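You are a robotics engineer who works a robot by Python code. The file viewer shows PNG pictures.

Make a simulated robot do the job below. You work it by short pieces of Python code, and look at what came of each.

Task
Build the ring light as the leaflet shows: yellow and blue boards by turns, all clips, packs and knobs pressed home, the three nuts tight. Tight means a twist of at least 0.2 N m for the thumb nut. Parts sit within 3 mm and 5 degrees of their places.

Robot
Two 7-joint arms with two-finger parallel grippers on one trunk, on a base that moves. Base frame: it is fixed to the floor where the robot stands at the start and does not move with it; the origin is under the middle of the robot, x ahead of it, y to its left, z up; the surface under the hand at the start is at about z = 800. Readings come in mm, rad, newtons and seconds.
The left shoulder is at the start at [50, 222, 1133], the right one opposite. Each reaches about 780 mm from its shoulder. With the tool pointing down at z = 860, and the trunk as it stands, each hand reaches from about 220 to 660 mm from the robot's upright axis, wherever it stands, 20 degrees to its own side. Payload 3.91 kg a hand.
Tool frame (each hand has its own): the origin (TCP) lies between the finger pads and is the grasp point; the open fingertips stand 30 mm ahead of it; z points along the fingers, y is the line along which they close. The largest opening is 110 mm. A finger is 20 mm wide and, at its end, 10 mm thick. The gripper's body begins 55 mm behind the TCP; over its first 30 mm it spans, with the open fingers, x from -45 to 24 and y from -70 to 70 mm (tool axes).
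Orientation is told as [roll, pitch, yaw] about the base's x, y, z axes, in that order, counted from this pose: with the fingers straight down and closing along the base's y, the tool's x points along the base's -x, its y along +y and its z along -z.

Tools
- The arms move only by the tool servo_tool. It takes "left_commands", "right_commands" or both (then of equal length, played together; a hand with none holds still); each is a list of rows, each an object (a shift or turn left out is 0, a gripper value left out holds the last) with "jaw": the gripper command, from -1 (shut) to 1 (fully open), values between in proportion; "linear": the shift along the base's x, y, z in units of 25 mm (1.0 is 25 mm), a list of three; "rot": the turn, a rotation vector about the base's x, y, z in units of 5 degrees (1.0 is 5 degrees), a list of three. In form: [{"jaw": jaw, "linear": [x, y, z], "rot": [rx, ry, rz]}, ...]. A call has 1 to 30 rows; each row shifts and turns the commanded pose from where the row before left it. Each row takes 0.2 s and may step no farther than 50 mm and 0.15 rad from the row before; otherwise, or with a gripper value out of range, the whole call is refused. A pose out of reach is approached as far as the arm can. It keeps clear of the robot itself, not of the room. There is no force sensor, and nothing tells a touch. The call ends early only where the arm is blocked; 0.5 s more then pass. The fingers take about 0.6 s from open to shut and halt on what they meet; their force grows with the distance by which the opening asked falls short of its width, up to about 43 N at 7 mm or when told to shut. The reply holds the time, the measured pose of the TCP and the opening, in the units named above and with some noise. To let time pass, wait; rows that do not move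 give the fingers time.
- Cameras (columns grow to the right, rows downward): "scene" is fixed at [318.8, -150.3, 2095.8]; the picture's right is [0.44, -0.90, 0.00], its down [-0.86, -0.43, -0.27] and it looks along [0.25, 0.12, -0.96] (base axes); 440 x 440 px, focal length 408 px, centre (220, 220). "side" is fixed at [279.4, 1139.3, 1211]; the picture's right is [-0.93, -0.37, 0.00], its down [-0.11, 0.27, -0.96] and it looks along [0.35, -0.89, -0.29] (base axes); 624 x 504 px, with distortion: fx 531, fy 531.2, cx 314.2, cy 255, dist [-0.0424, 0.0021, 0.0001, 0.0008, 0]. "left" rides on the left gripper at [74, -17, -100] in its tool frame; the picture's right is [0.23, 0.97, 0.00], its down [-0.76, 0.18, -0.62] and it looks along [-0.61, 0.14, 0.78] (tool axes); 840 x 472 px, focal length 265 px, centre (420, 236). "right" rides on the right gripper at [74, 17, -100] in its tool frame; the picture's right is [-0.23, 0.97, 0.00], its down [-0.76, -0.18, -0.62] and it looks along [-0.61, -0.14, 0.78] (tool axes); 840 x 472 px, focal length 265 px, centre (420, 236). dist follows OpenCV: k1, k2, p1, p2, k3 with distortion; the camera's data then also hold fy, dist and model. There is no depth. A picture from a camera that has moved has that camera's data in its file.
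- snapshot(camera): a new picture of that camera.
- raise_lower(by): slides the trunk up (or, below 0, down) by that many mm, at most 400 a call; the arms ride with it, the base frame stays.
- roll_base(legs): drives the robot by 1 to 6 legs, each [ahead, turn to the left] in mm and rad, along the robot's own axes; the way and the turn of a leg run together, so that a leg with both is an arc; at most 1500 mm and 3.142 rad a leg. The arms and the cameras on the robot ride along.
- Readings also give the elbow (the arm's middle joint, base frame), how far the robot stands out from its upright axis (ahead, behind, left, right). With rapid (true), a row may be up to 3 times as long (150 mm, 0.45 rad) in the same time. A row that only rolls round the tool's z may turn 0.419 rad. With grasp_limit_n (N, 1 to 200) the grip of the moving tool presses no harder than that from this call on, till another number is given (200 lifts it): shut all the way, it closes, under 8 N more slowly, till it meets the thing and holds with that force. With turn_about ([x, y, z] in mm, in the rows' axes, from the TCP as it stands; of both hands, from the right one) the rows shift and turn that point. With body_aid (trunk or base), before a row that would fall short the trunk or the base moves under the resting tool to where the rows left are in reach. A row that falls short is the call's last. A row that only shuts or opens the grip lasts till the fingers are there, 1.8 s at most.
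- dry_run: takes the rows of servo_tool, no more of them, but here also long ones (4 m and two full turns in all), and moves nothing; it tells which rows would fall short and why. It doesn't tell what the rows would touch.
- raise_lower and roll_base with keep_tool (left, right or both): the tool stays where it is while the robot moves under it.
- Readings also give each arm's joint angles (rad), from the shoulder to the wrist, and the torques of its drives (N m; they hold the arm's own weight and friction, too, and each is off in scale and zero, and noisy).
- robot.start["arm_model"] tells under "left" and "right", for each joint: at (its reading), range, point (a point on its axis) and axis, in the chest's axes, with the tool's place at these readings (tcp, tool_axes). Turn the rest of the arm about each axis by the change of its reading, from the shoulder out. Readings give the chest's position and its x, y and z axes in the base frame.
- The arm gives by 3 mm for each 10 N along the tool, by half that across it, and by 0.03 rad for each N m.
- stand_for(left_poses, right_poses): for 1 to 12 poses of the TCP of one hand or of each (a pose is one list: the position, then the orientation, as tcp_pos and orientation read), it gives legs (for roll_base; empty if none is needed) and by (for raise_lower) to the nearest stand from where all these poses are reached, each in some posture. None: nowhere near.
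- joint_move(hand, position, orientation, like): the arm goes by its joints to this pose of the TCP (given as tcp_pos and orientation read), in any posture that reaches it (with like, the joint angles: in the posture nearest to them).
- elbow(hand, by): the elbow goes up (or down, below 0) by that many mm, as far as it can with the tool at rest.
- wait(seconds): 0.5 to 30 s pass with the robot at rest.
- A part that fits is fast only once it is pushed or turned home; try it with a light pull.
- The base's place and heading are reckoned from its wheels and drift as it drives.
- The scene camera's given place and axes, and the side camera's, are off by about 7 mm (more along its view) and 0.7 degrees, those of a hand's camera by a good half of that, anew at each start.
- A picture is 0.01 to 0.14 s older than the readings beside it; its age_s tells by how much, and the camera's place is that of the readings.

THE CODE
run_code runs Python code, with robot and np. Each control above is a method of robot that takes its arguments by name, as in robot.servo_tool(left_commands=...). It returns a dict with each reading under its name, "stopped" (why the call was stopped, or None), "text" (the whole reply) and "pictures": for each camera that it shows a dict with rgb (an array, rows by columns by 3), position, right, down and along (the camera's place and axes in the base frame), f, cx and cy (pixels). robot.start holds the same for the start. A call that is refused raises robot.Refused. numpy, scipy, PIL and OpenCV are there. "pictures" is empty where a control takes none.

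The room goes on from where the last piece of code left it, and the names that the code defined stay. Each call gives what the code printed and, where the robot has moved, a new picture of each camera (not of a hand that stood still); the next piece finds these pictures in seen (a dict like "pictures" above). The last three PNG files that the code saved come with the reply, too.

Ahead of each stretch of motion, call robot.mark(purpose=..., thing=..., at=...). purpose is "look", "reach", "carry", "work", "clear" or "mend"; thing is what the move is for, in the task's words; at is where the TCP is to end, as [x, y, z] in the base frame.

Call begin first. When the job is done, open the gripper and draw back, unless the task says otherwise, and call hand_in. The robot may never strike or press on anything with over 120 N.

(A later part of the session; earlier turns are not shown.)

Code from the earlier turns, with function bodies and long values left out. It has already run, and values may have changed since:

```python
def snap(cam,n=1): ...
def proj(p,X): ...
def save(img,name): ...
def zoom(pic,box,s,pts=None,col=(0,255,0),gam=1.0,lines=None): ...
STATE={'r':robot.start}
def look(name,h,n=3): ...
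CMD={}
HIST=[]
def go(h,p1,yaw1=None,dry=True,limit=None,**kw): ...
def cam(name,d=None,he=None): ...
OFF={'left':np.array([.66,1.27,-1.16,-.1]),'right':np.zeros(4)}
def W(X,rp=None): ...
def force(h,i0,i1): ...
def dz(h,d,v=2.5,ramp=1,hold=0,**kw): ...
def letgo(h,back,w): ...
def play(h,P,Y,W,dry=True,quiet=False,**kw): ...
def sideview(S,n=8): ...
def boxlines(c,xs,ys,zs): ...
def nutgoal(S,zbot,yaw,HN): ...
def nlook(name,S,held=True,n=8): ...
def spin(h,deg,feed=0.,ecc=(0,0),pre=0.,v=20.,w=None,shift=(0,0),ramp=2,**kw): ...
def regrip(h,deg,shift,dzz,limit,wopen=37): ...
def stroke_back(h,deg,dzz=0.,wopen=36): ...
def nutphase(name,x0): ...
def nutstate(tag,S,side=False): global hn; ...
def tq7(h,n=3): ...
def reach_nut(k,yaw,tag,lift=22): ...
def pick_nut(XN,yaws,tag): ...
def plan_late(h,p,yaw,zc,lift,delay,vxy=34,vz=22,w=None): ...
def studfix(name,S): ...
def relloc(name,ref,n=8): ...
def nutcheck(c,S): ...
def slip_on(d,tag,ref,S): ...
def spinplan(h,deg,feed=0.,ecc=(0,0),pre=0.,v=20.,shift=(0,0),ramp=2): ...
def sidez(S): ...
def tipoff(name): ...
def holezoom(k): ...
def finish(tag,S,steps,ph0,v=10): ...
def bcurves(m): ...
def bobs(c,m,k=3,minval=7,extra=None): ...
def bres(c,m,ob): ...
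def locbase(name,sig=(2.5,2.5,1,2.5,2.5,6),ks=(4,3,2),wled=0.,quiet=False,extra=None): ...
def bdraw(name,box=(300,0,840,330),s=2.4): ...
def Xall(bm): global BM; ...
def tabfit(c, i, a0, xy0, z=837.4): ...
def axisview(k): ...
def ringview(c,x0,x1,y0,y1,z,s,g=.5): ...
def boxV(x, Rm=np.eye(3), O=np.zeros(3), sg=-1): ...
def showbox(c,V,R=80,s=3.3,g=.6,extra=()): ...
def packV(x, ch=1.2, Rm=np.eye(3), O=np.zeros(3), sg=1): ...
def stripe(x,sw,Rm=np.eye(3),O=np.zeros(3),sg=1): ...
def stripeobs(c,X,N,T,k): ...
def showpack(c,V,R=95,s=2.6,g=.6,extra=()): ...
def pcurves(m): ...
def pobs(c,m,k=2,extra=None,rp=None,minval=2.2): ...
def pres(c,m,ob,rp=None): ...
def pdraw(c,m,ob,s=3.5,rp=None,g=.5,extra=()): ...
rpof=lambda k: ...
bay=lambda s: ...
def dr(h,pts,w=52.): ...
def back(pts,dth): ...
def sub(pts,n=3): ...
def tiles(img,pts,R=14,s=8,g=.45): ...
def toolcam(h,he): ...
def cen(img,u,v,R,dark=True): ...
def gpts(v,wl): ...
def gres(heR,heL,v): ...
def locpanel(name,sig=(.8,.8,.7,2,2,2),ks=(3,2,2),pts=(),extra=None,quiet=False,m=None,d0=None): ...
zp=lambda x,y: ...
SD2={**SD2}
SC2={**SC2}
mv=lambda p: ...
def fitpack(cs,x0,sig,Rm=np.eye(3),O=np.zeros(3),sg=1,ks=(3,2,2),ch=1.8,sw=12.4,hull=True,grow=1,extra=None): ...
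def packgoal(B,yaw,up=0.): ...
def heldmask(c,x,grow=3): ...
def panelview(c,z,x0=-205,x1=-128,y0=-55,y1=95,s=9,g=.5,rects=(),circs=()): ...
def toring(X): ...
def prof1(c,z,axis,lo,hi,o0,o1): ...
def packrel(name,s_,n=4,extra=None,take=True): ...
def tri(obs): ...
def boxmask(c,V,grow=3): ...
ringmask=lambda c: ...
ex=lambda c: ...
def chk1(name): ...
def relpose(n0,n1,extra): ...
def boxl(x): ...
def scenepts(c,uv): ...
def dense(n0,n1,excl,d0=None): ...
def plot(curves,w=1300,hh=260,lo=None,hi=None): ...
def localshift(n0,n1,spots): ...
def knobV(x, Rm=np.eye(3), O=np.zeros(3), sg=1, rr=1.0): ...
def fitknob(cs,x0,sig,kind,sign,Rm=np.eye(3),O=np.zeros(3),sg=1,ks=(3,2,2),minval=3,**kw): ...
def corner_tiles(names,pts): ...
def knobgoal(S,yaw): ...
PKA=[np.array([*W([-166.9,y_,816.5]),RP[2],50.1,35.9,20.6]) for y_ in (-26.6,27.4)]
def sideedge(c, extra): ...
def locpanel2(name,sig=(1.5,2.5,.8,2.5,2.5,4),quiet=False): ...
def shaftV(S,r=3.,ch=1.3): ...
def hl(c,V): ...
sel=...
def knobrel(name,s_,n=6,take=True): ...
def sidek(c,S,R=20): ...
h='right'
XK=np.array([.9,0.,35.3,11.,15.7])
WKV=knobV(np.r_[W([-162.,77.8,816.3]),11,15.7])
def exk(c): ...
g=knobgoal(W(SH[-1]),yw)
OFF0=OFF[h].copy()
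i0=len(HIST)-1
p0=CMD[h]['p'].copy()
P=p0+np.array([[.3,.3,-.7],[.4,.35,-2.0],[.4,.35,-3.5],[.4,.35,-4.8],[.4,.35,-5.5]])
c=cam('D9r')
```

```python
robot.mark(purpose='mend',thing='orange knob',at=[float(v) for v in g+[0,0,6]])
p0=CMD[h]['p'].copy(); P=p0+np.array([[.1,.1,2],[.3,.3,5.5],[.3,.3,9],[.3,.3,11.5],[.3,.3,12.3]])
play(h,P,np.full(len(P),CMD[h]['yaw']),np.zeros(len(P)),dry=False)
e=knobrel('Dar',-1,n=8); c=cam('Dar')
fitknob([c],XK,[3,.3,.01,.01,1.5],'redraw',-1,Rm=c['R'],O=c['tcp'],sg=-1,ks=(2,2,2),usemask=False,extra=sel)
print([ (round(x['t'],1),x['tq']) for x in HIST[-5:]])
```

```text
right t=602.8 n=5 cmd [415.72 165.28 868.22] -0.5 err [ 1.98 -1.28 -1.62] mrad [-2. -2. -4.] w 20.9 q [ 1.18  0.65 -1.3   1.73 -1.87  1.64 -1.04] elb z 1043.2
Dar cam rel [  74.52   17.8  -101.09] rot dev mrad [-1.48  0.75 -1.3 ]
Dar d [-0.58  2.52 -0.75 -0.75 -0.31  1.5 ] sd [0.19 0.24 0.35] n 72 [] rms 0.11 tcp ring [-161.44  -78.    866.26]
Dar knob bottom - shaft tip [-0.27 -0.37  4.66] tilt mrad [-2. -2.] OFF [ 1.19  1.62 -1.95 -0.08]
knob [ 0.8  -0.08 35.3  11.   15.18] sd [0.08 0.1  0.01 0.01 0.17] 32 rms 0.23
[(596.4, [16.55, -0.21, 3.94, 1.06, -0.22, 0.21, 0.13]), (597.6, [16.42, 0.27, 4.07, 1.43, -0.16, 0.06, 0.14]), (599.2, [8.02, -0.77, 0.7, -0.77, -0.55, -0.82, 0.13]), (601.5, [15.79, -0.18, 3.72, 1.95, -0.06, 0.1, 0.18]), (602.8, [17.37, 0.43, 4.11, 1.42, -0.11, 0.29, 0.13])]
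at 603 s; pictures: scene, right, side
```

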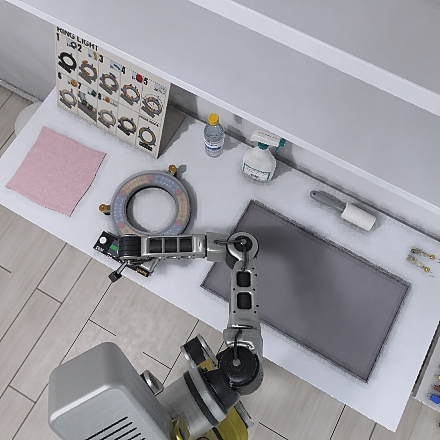

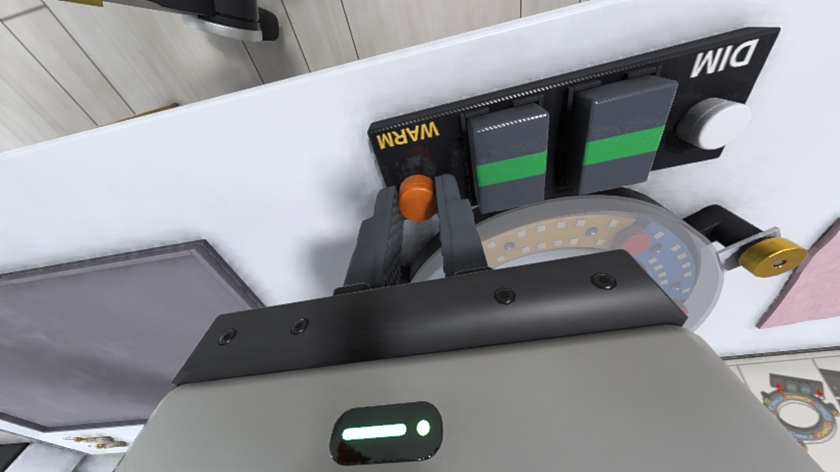

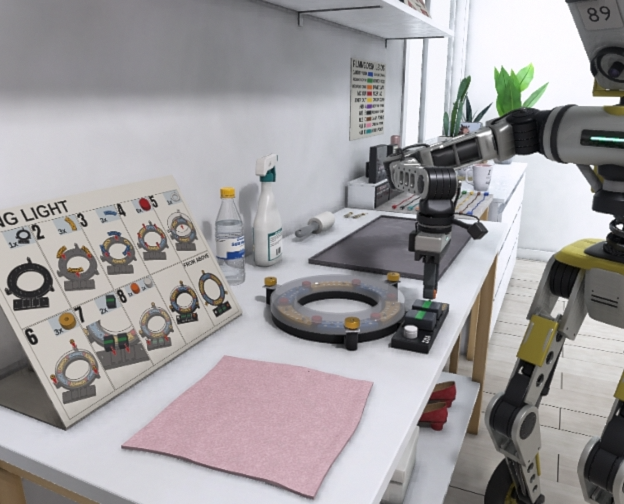

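```python
robot.mark(purpose='mend',thing='orange knob',at=[float(v) for v in g-[0,0,10]])
p0=CMD[h]['p'].copy(); P=np.array([[415.62,165.1,z] for z in (867.2,865.2,863.2,861.2,859.4,858.4)])
play(h,P,np.full(len(P),CMD[h]['yaw']),np.zeros(len(P)),dry=False)
e=knobrel('Dbr',-1,n=6); print('give',OFF[h][2]-OFF0[2],'F',force(h,i0,-1))
if e[2]<-2.2:
    dz(h,-14.6,v=2.6,hold=1)
    e=knobrel('Dcr',-1,n=6); print('give',OFF[h][2]-OFF0[2],'F',force(h,i0,-1)); c=cam('Dcr')
    fitknob([c],XK,[3,.3,.01,.01,1.5],'redraw',-1,Rm=c['R'],O=c['tcp'],sg=-1,ks=(2,2,2),usemask=False,extra=sel)
```

```text
right t=604.6 n=6 cmd [415.62 165.1  858.4 ] -0.5 err [ 1.28 -0.8  -2.1 ] mrad [-1. -2. -3.] w 20.9 q [ 1.16  0.65 -1.31  1.72 -1.89  1.62 -1.05] elb z 1036.9
Dbr cam rel [  73.29   16.59 -100.96] rot dev mrad [ 0.07 -1.98  0.6 ]
Dbr d [ 0.05  3.05  0.39  0.42 -0.14  2.13] sd [0.17 0.22 0.33] n 71 [] rms 0.08 tcp ring [-161.09  -77.71  857.11]
Dbr knob bottom - shaft tip [ 0.12 -0.04 -4.49] tilt mrad [-1. -3.] OFF [ 1.65  2.08 -1.29 -0.05]
give -0.4907307653997577 F [-0.22 -0.63  1.3   0.04 -0.01 -0.02]
right t=606.3 n=8 cmd [415.62 165.1  843.8 ] -0.5 err [ 2.18 -0.2   7.4 ] mrad [ 2. -4. -4.] w 20.9 q [ 1.15  0.65 -1.31  1.71 -1.9   1.61 -1.05] elb z 1034.9
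Dcr cam rel [  74.01   17.31 -101.06] rot dev mrad [ 0.35  0.18 -1.23]
Dcr d [-0.78  1.95 -0.12 -0.64 -0.31  1.68] sd [0.16 0.2  0.29] n 74 [] rms 0.07 tcp ring [-161.33  -77.91  851.51]
Dcr knob bottom - shaft tip [ -0.08  -0.17 -10.1 ] tilt mrad [ 1. -4.] OFF [ 1.4   1.88  7.71 -0.08]
give 8.505408995514632 F [ -0.75   4.6  -16.9    0.1    0.03  -0.03]
knob [ 0.69 -0.02 35.3  11.   15.57] sd [0.08 0.1  0.01 0.01 0.17] 32 rms 0.22
at 606 s; pictures: scene, right, side
```

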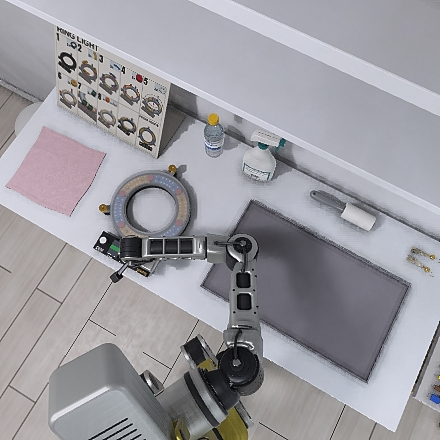

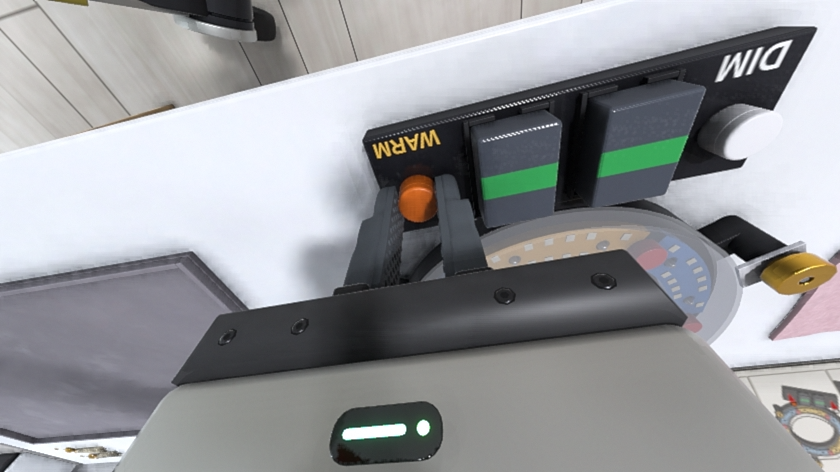

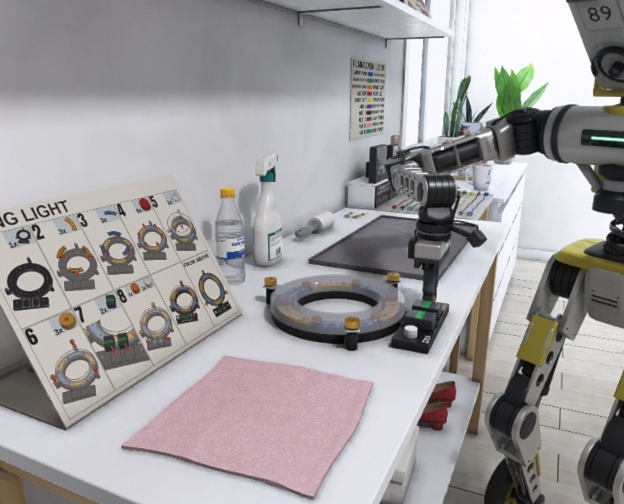

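```python
robot.mark(purpose='work',thing='orange knob',at=[float(v) for v in g-[0,0,10]])
p0=CMD[h]['p'].copy(); P=np.array([[p0[0],p0[1],z] for z in (845.8,848.3,850.7,852.5,853.6,854.15,854.35)])
play(h,P,np.full(len(P),CMD[h]['yaw']),np.zeros(len(P)),dry=False)
e=knobrel('Ddr',-1,n=6); print('give',OFF[h][2]-OFF0[2],'F',force(h,i0,-1),HIST[-1]['tq']); c=cam('Ddr')
fitknob([c],XK,[3,.3,.01,.01,1.5],'redraw',-1,Rm=c['R'],O=c['tcp'],sg=-1,ks=(2,2,2),usemask=False,extra=sel)
save(np.hstack([zoom(cam(n),(365,110,465,240),6,gam=.6) for n in ('Dcr','Ddr')]),'a.png')
```

```text
right t=607.8 n=7 cmd [415.62 165.1  854.35] -0.5 err [ 2.18 -0.2  -3.05] mrad [ 1. -3. -4.] w 20.9 q [ 1.15  0.65 -1.31  1.72 -1.9   1.61 -1.05] elb z 1036.3
Ddr cam rel [  73.81   17.41 -101.  ] rot dev mrad [ 1.23  0.9  -1.49]
Ddr d [-0.81  1.96 -0.06 -0.49 -0.32  1.7 ] sd [0.16 0.2  0.29] n 74 [] rms 0.08 tcp ring [-161.29  -77.87  851.64]
Ddr knob bottom - shaft tip [-0.09 -0.17 -9.97] tilt mrad [-0. -3.] OFF [ 1.44  1.92 -2.71 -0.07]
give -1.913997534982127 F [-0.12 -1.81  5.91  0.08 -0.08 -0.02] [19.37, 0.48, 4.95, 2.11, -0.17, 0.44, 0.16]
knob [ 0.69  0.01 35.3  11.   15.57] sd [0.08 0.11 0.01 0.01 0.18] 32 rms 0.25
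at 608 s; pictures: scene, side, a.png
```

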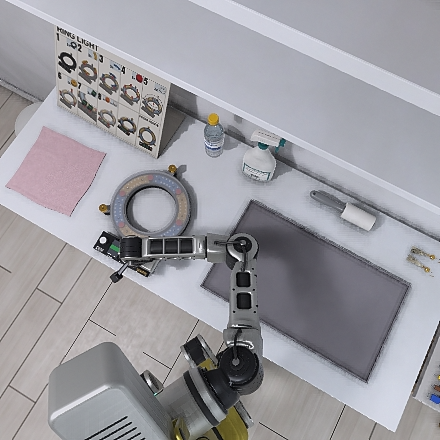

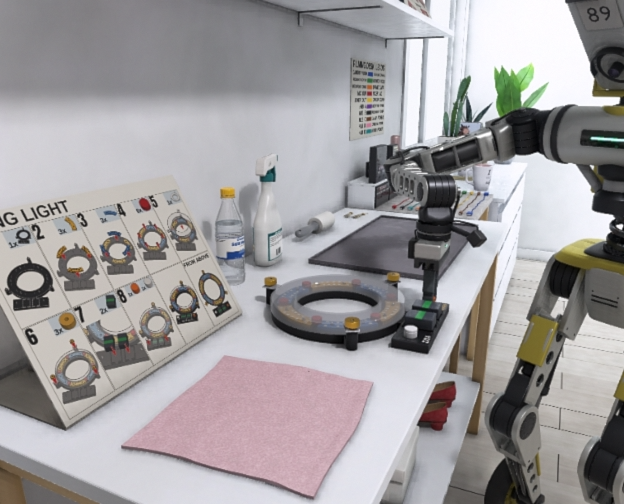

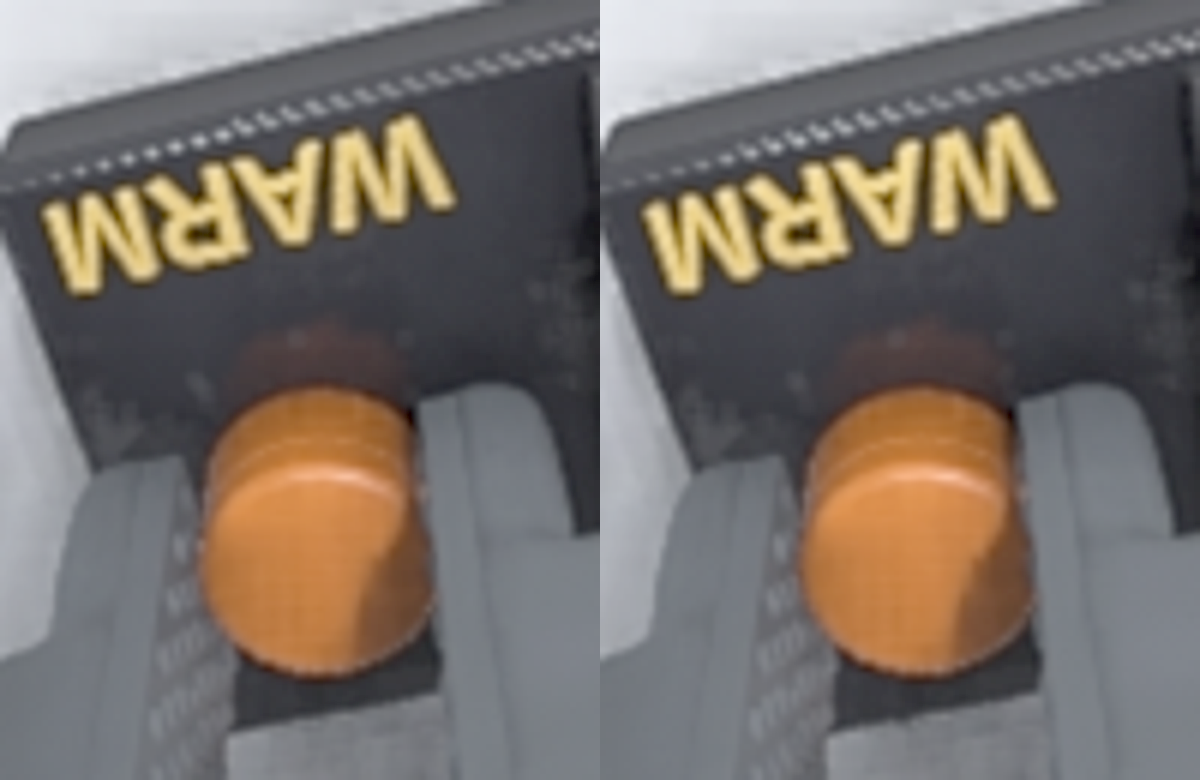

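```python
robot.mark(purpose='clear',thing='orange knob',at=[405.,40.,1010.])
letgo(h,2.2,30)
print('opening',STATE['r']['right_grip_width']); assert STATE['r']['right_grip_width']>28
go(h,[405,40,1012],CMD[h]['yaw'],zc=1012,lift=40,drop=0,w=100,wwin=(.15,.9),vz=26)
look('E0r',h,10)
SC2['rgb']=snap('scene',12)['rgb']; SD2['rgb']=snap('side',12)['rgb']
save(zoom(cam('E0r'),(420,40,840,300),3,gam=.7),'a.png')
u=proj(SC2,W([-30,0,820]))[0].astype(int); save(zoom(SC2,(u[0]-70,u[1]-70,u[0]+70,u[1]+70),7,gam=.8),'b.png')
save(zoom(SD2,(240,250,470,370),5.5,gam=.7),'c.png')
```

```text
right t=608.5 n=2 cmd [415.62 165.1  852.15] -0.5 err [ 2.78 -0.7  -0.55] mrad [ 2. -3. -4.] w 29.7 q [ 1.15  0.66 -1.31  1.72 -1.9   1.61 -1.05] elb z 1038.5
opening 29.7
right t=610.7 n=9 cmd [ 405.   40. 1012.] -0.5 err [ 1.3 -4.1 -2.7] mrad [ 4. -4. -4.] w 99.4 q [ 1.53  1.01 -1.25  2.25 -1.41  1.81 -0.81] elb z 1130.3
E0r cam rel [  72.04   19.94 -101.21] rot dev mrad [ 1.67  0.36 -0.97]
at 611 s; pictures: scene, right, side, a.png, b.png, c.png
```

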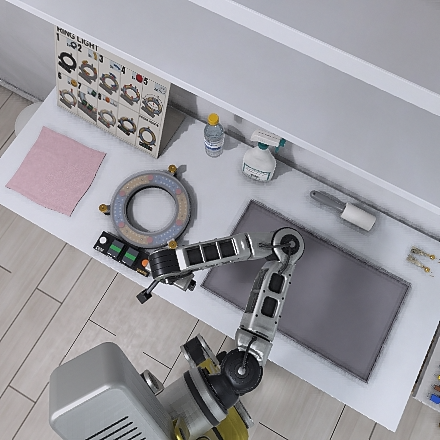

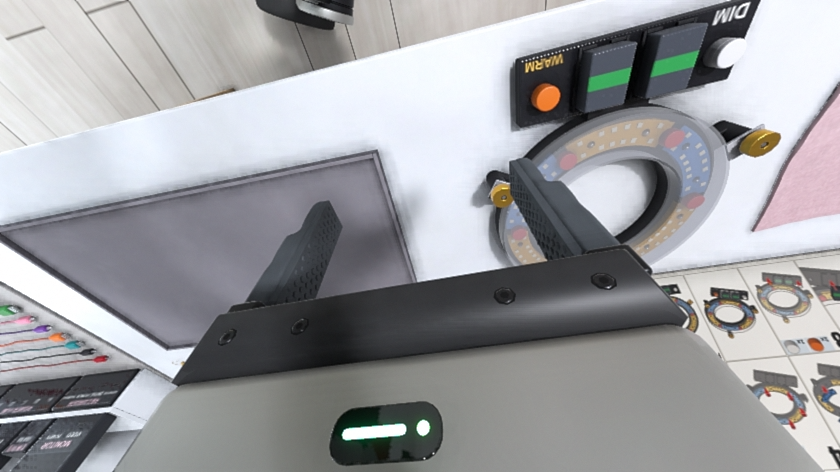

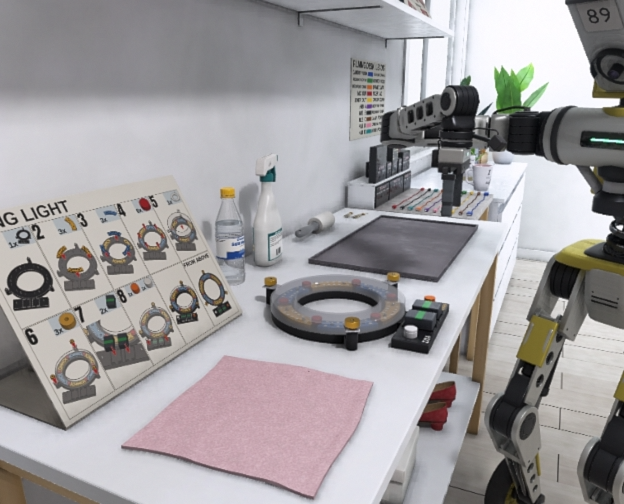

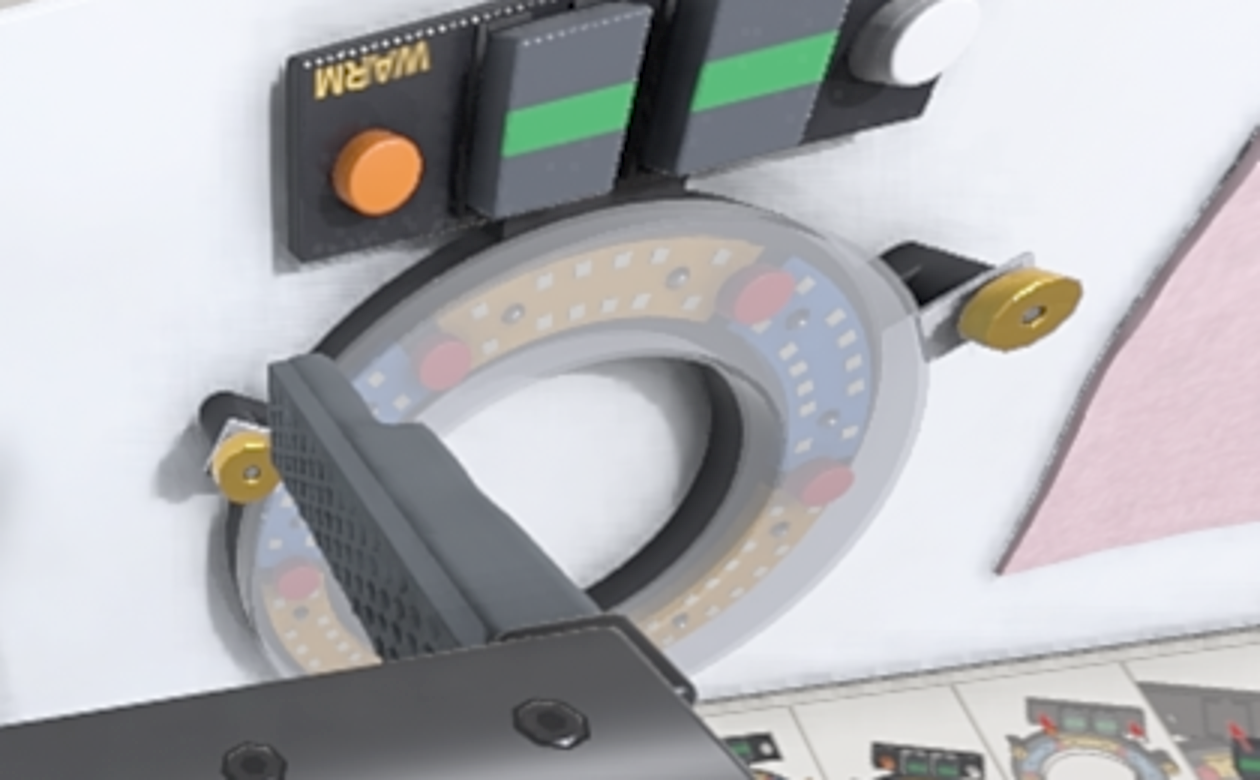

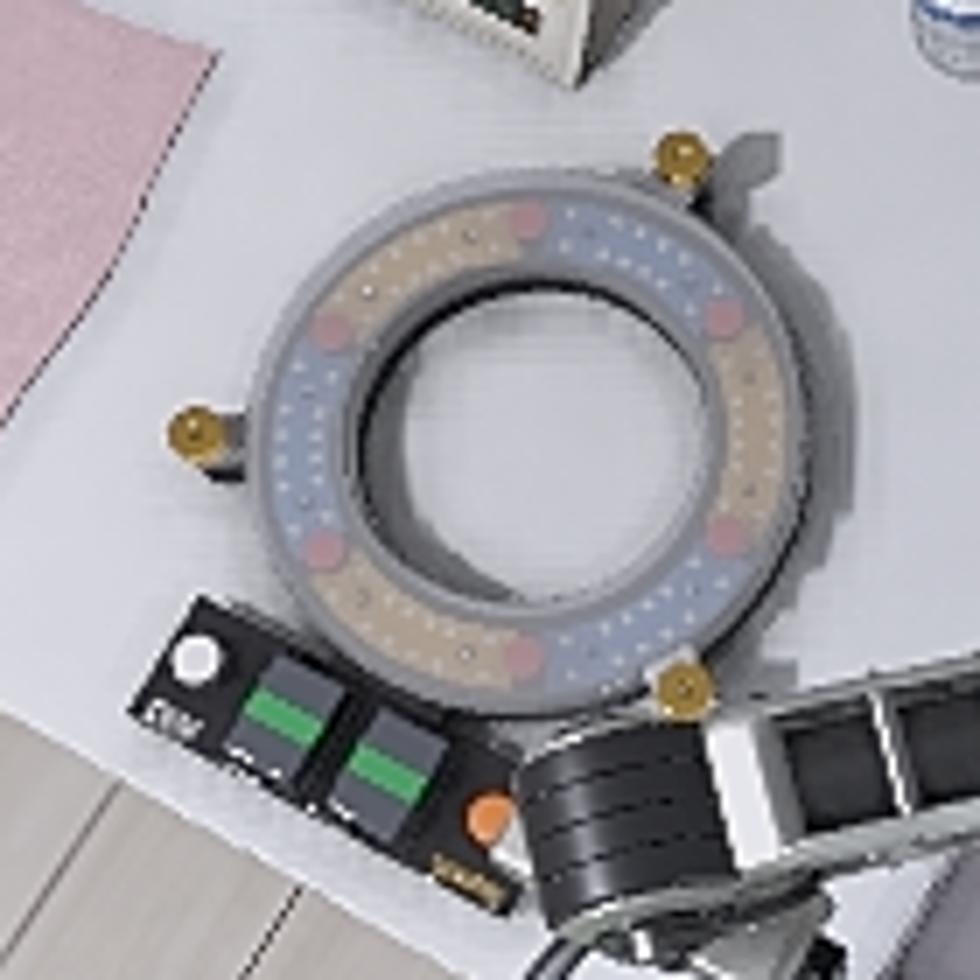

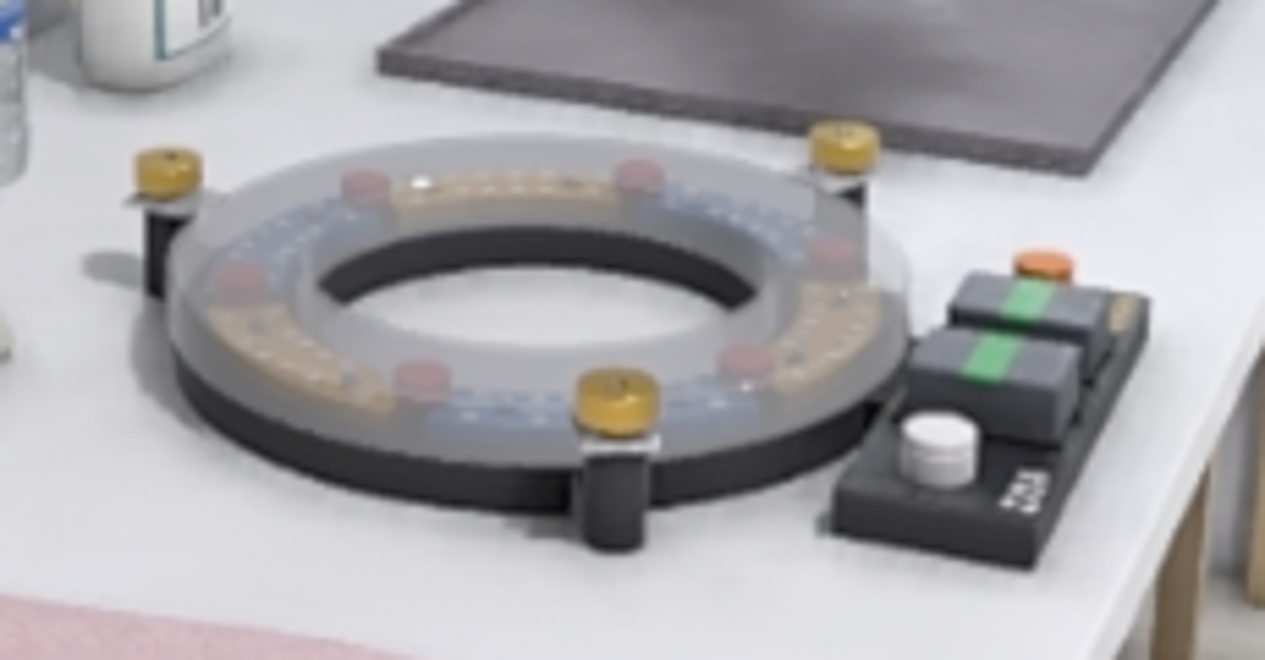

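```python
s0=robot.start['pictures']
a0=s0['scene']['rgb']; b0=s0['side']['rgb']
save(np.hstack([zoom(a0,(0,0,440,440),1.6),zoom(SC2,(0,0,440,440),1.6)]),'a.png')
save(np.hstack([zoom(SD2,(90,240,250,370),6,gam=.9),zoom(cam('E0r'),(660,255,840,385),6,gam=.9)[:780]]),'b.png')
OV=knobV(np.r_[W([-162.,-77.7,816.3]),11,15.7])
def exk(c): return boxmask(c,OV,3)|boxmask(c,packV(PKA[0],.5),3)|boxmask(c,packV(PKA[1],.5),3)|boxmask(c,WKV,3)
c=locpanel2('E0r',sig=(2,3,1,2.5,2.5,4))
x=fitknob([c],np.r_[W([-162.,-77.7,816.3]),11,15.5],[3,3,.01,.05,2],'redraw',-1); print('orange',toring(x[:3]))
x=fitknob([c],np.r_[W([-162.,77.7,816.3]),11,15.5],[3,3,.01,.05,2],'gray',-1); print('white',toring(x[:3]))
save(zoom(c,(500,0,780,140),4.5,gam=.6,lines=[hl(c,OV),hl(c,WKV),hl(c,packV(PKA[0],1.8)),hl(c,packV(PKA[1],1.8))]),'c.png')
print(STATE['r']['left_grip_width'],STATE['r']['right_grip_width'])
```

```text
E0r d [-0.33  3.52  0.61  2.4   0.17  0.32] sd [0.57 0.44 0.68] n 86 [] rms 0.36 tcp ring [-170.45 -204.41 1010.4 ]
knob [416.17 167.44 816.3   11.01  16.35] sd [0.1  0.12 0.01 0.05 0.39] 55 rms 0.11
orange [-162.19  -77.46  816.3 ]
knob [417.92 323.41 816.3   11.04  14.97] sd [0.08 0.17 0.01 0.04 0.24] 61 rms 0.22
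white [-161.84   78.52  816.3 ]
51.6 99.4
at 611 s; pictures: a.png, c.png
```

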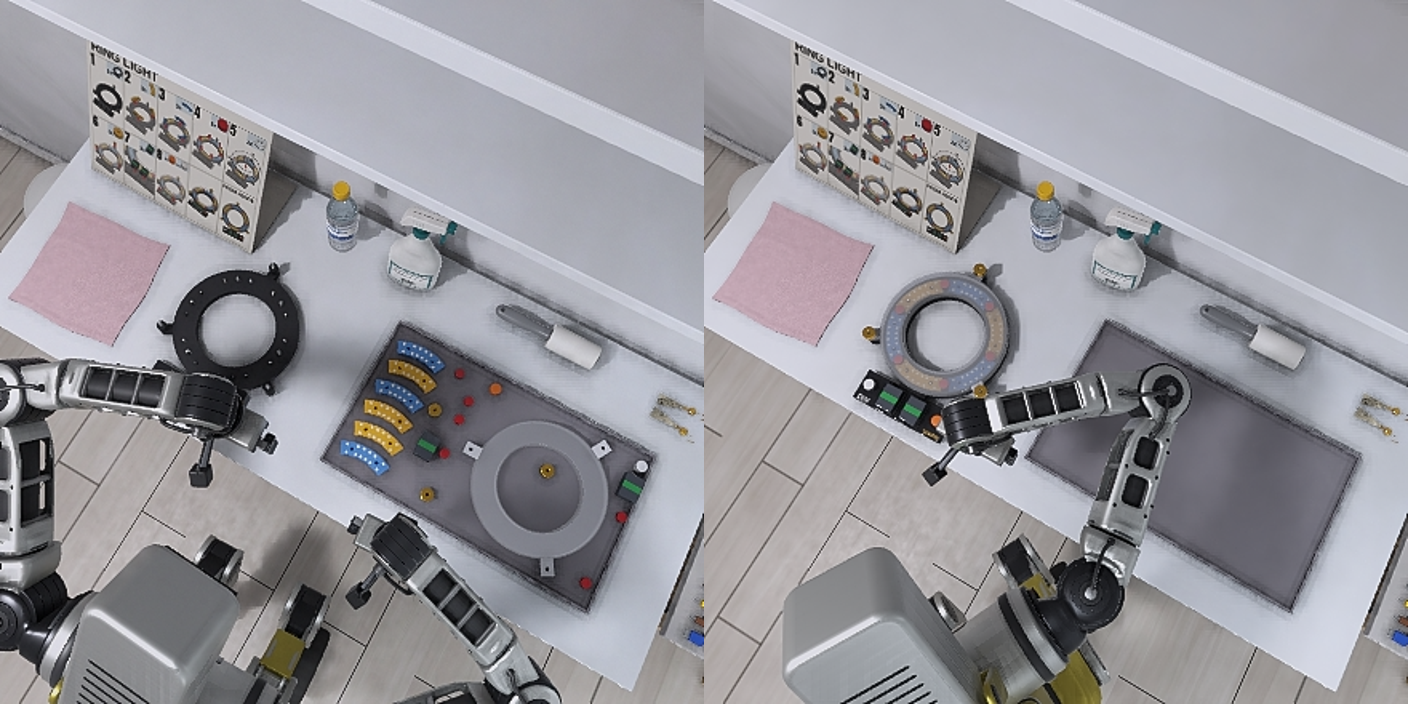

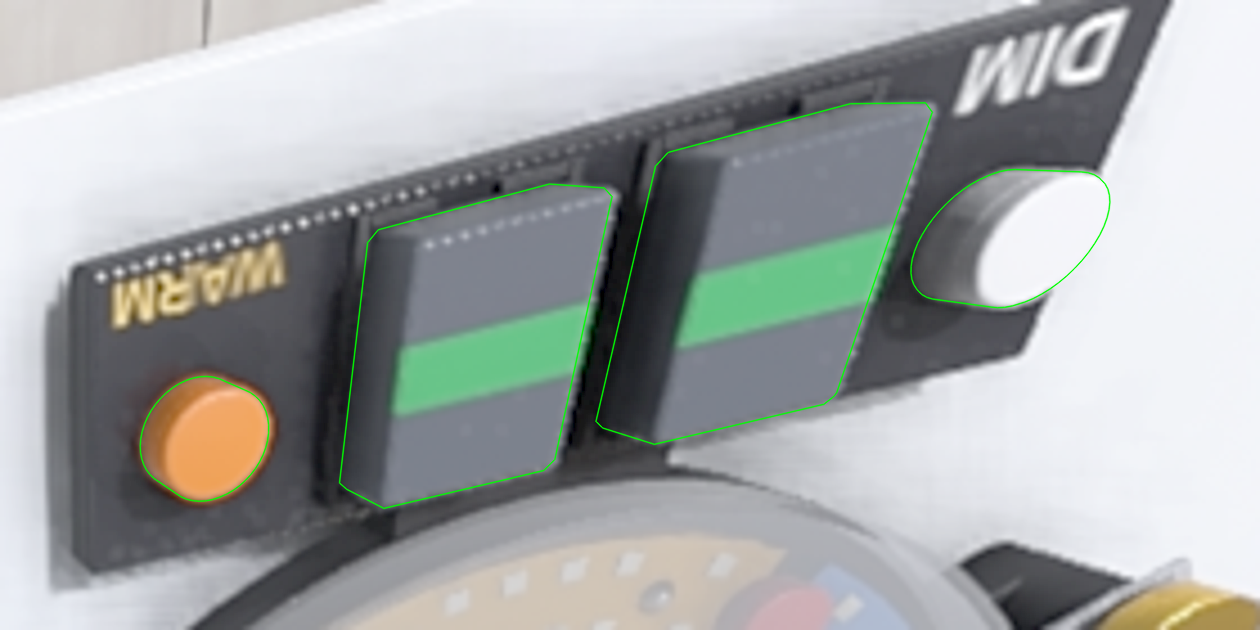

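```python
save(zoom(SD2,(90,250,250,370),6,gam=.9),'a.png')
save(np.ascontiguousarray(np.rot90(zoom(cam('E0r'),(660,255,840,375),6,gam=1.),2)),'b.png')
save(np.ascontiguousarray(np.rot90(zoom(cam('D4r'),(700,325,840,440),7,gam=1.),2)),'c.png')
```

```text
at 611 s; pictures: a.png, b.png, c.png
```

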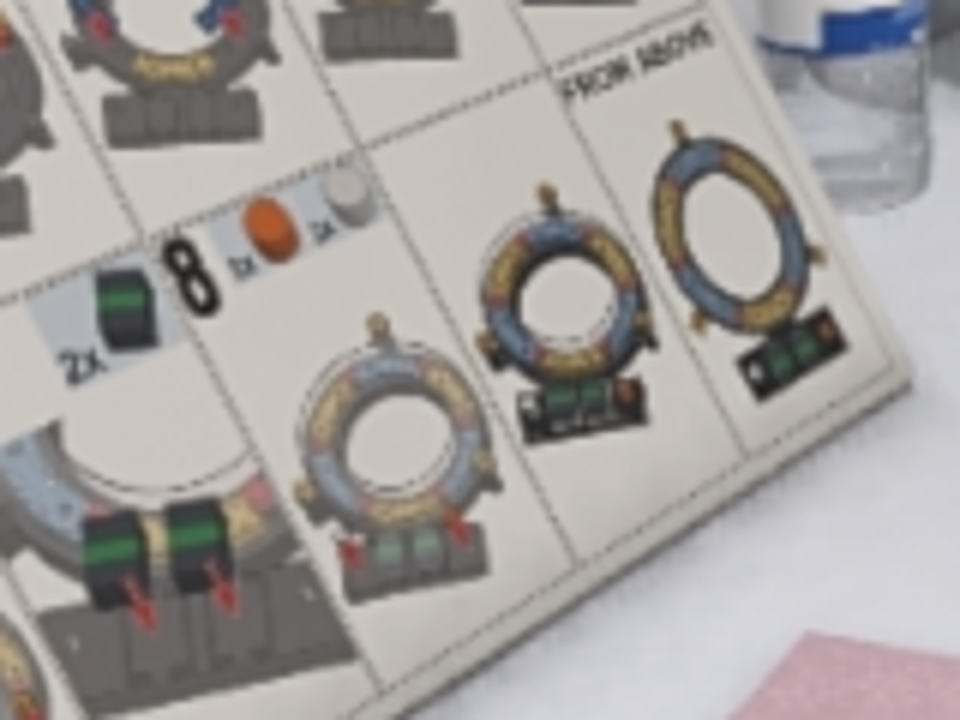

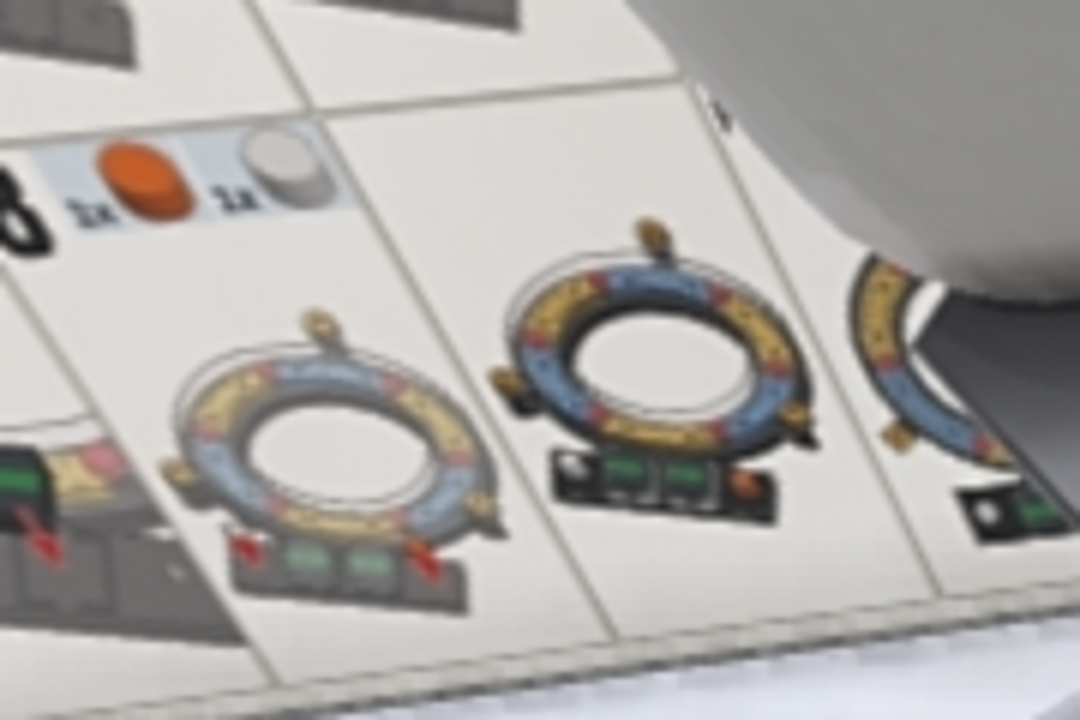

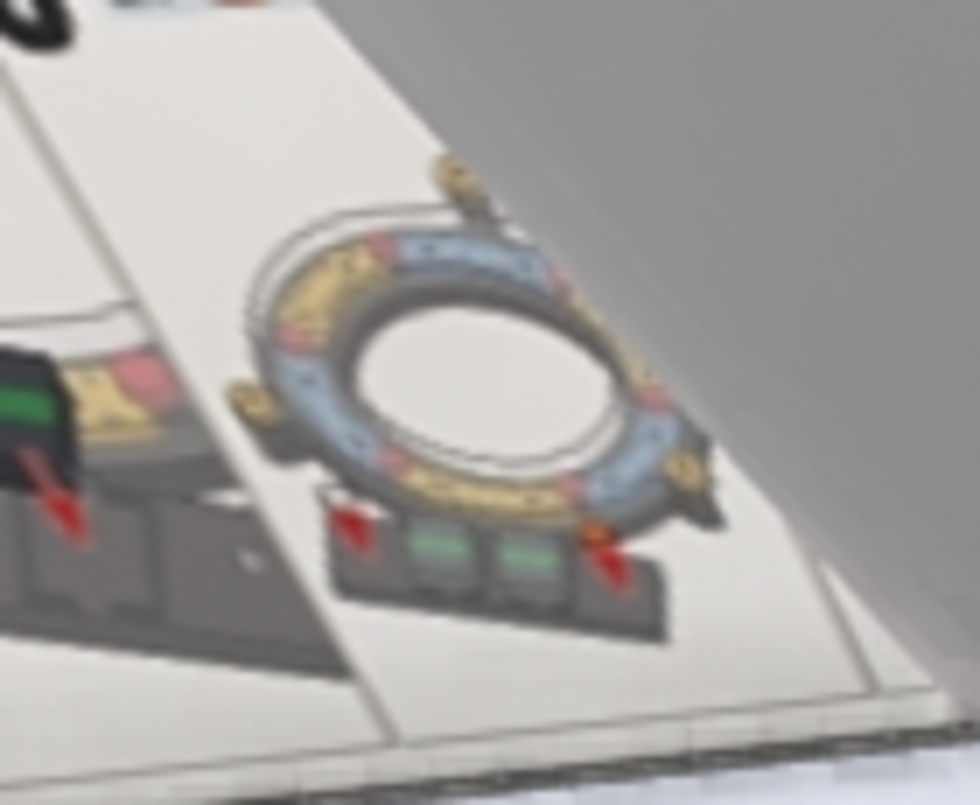

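Request:
hand_in()

```text
Handed in.
```

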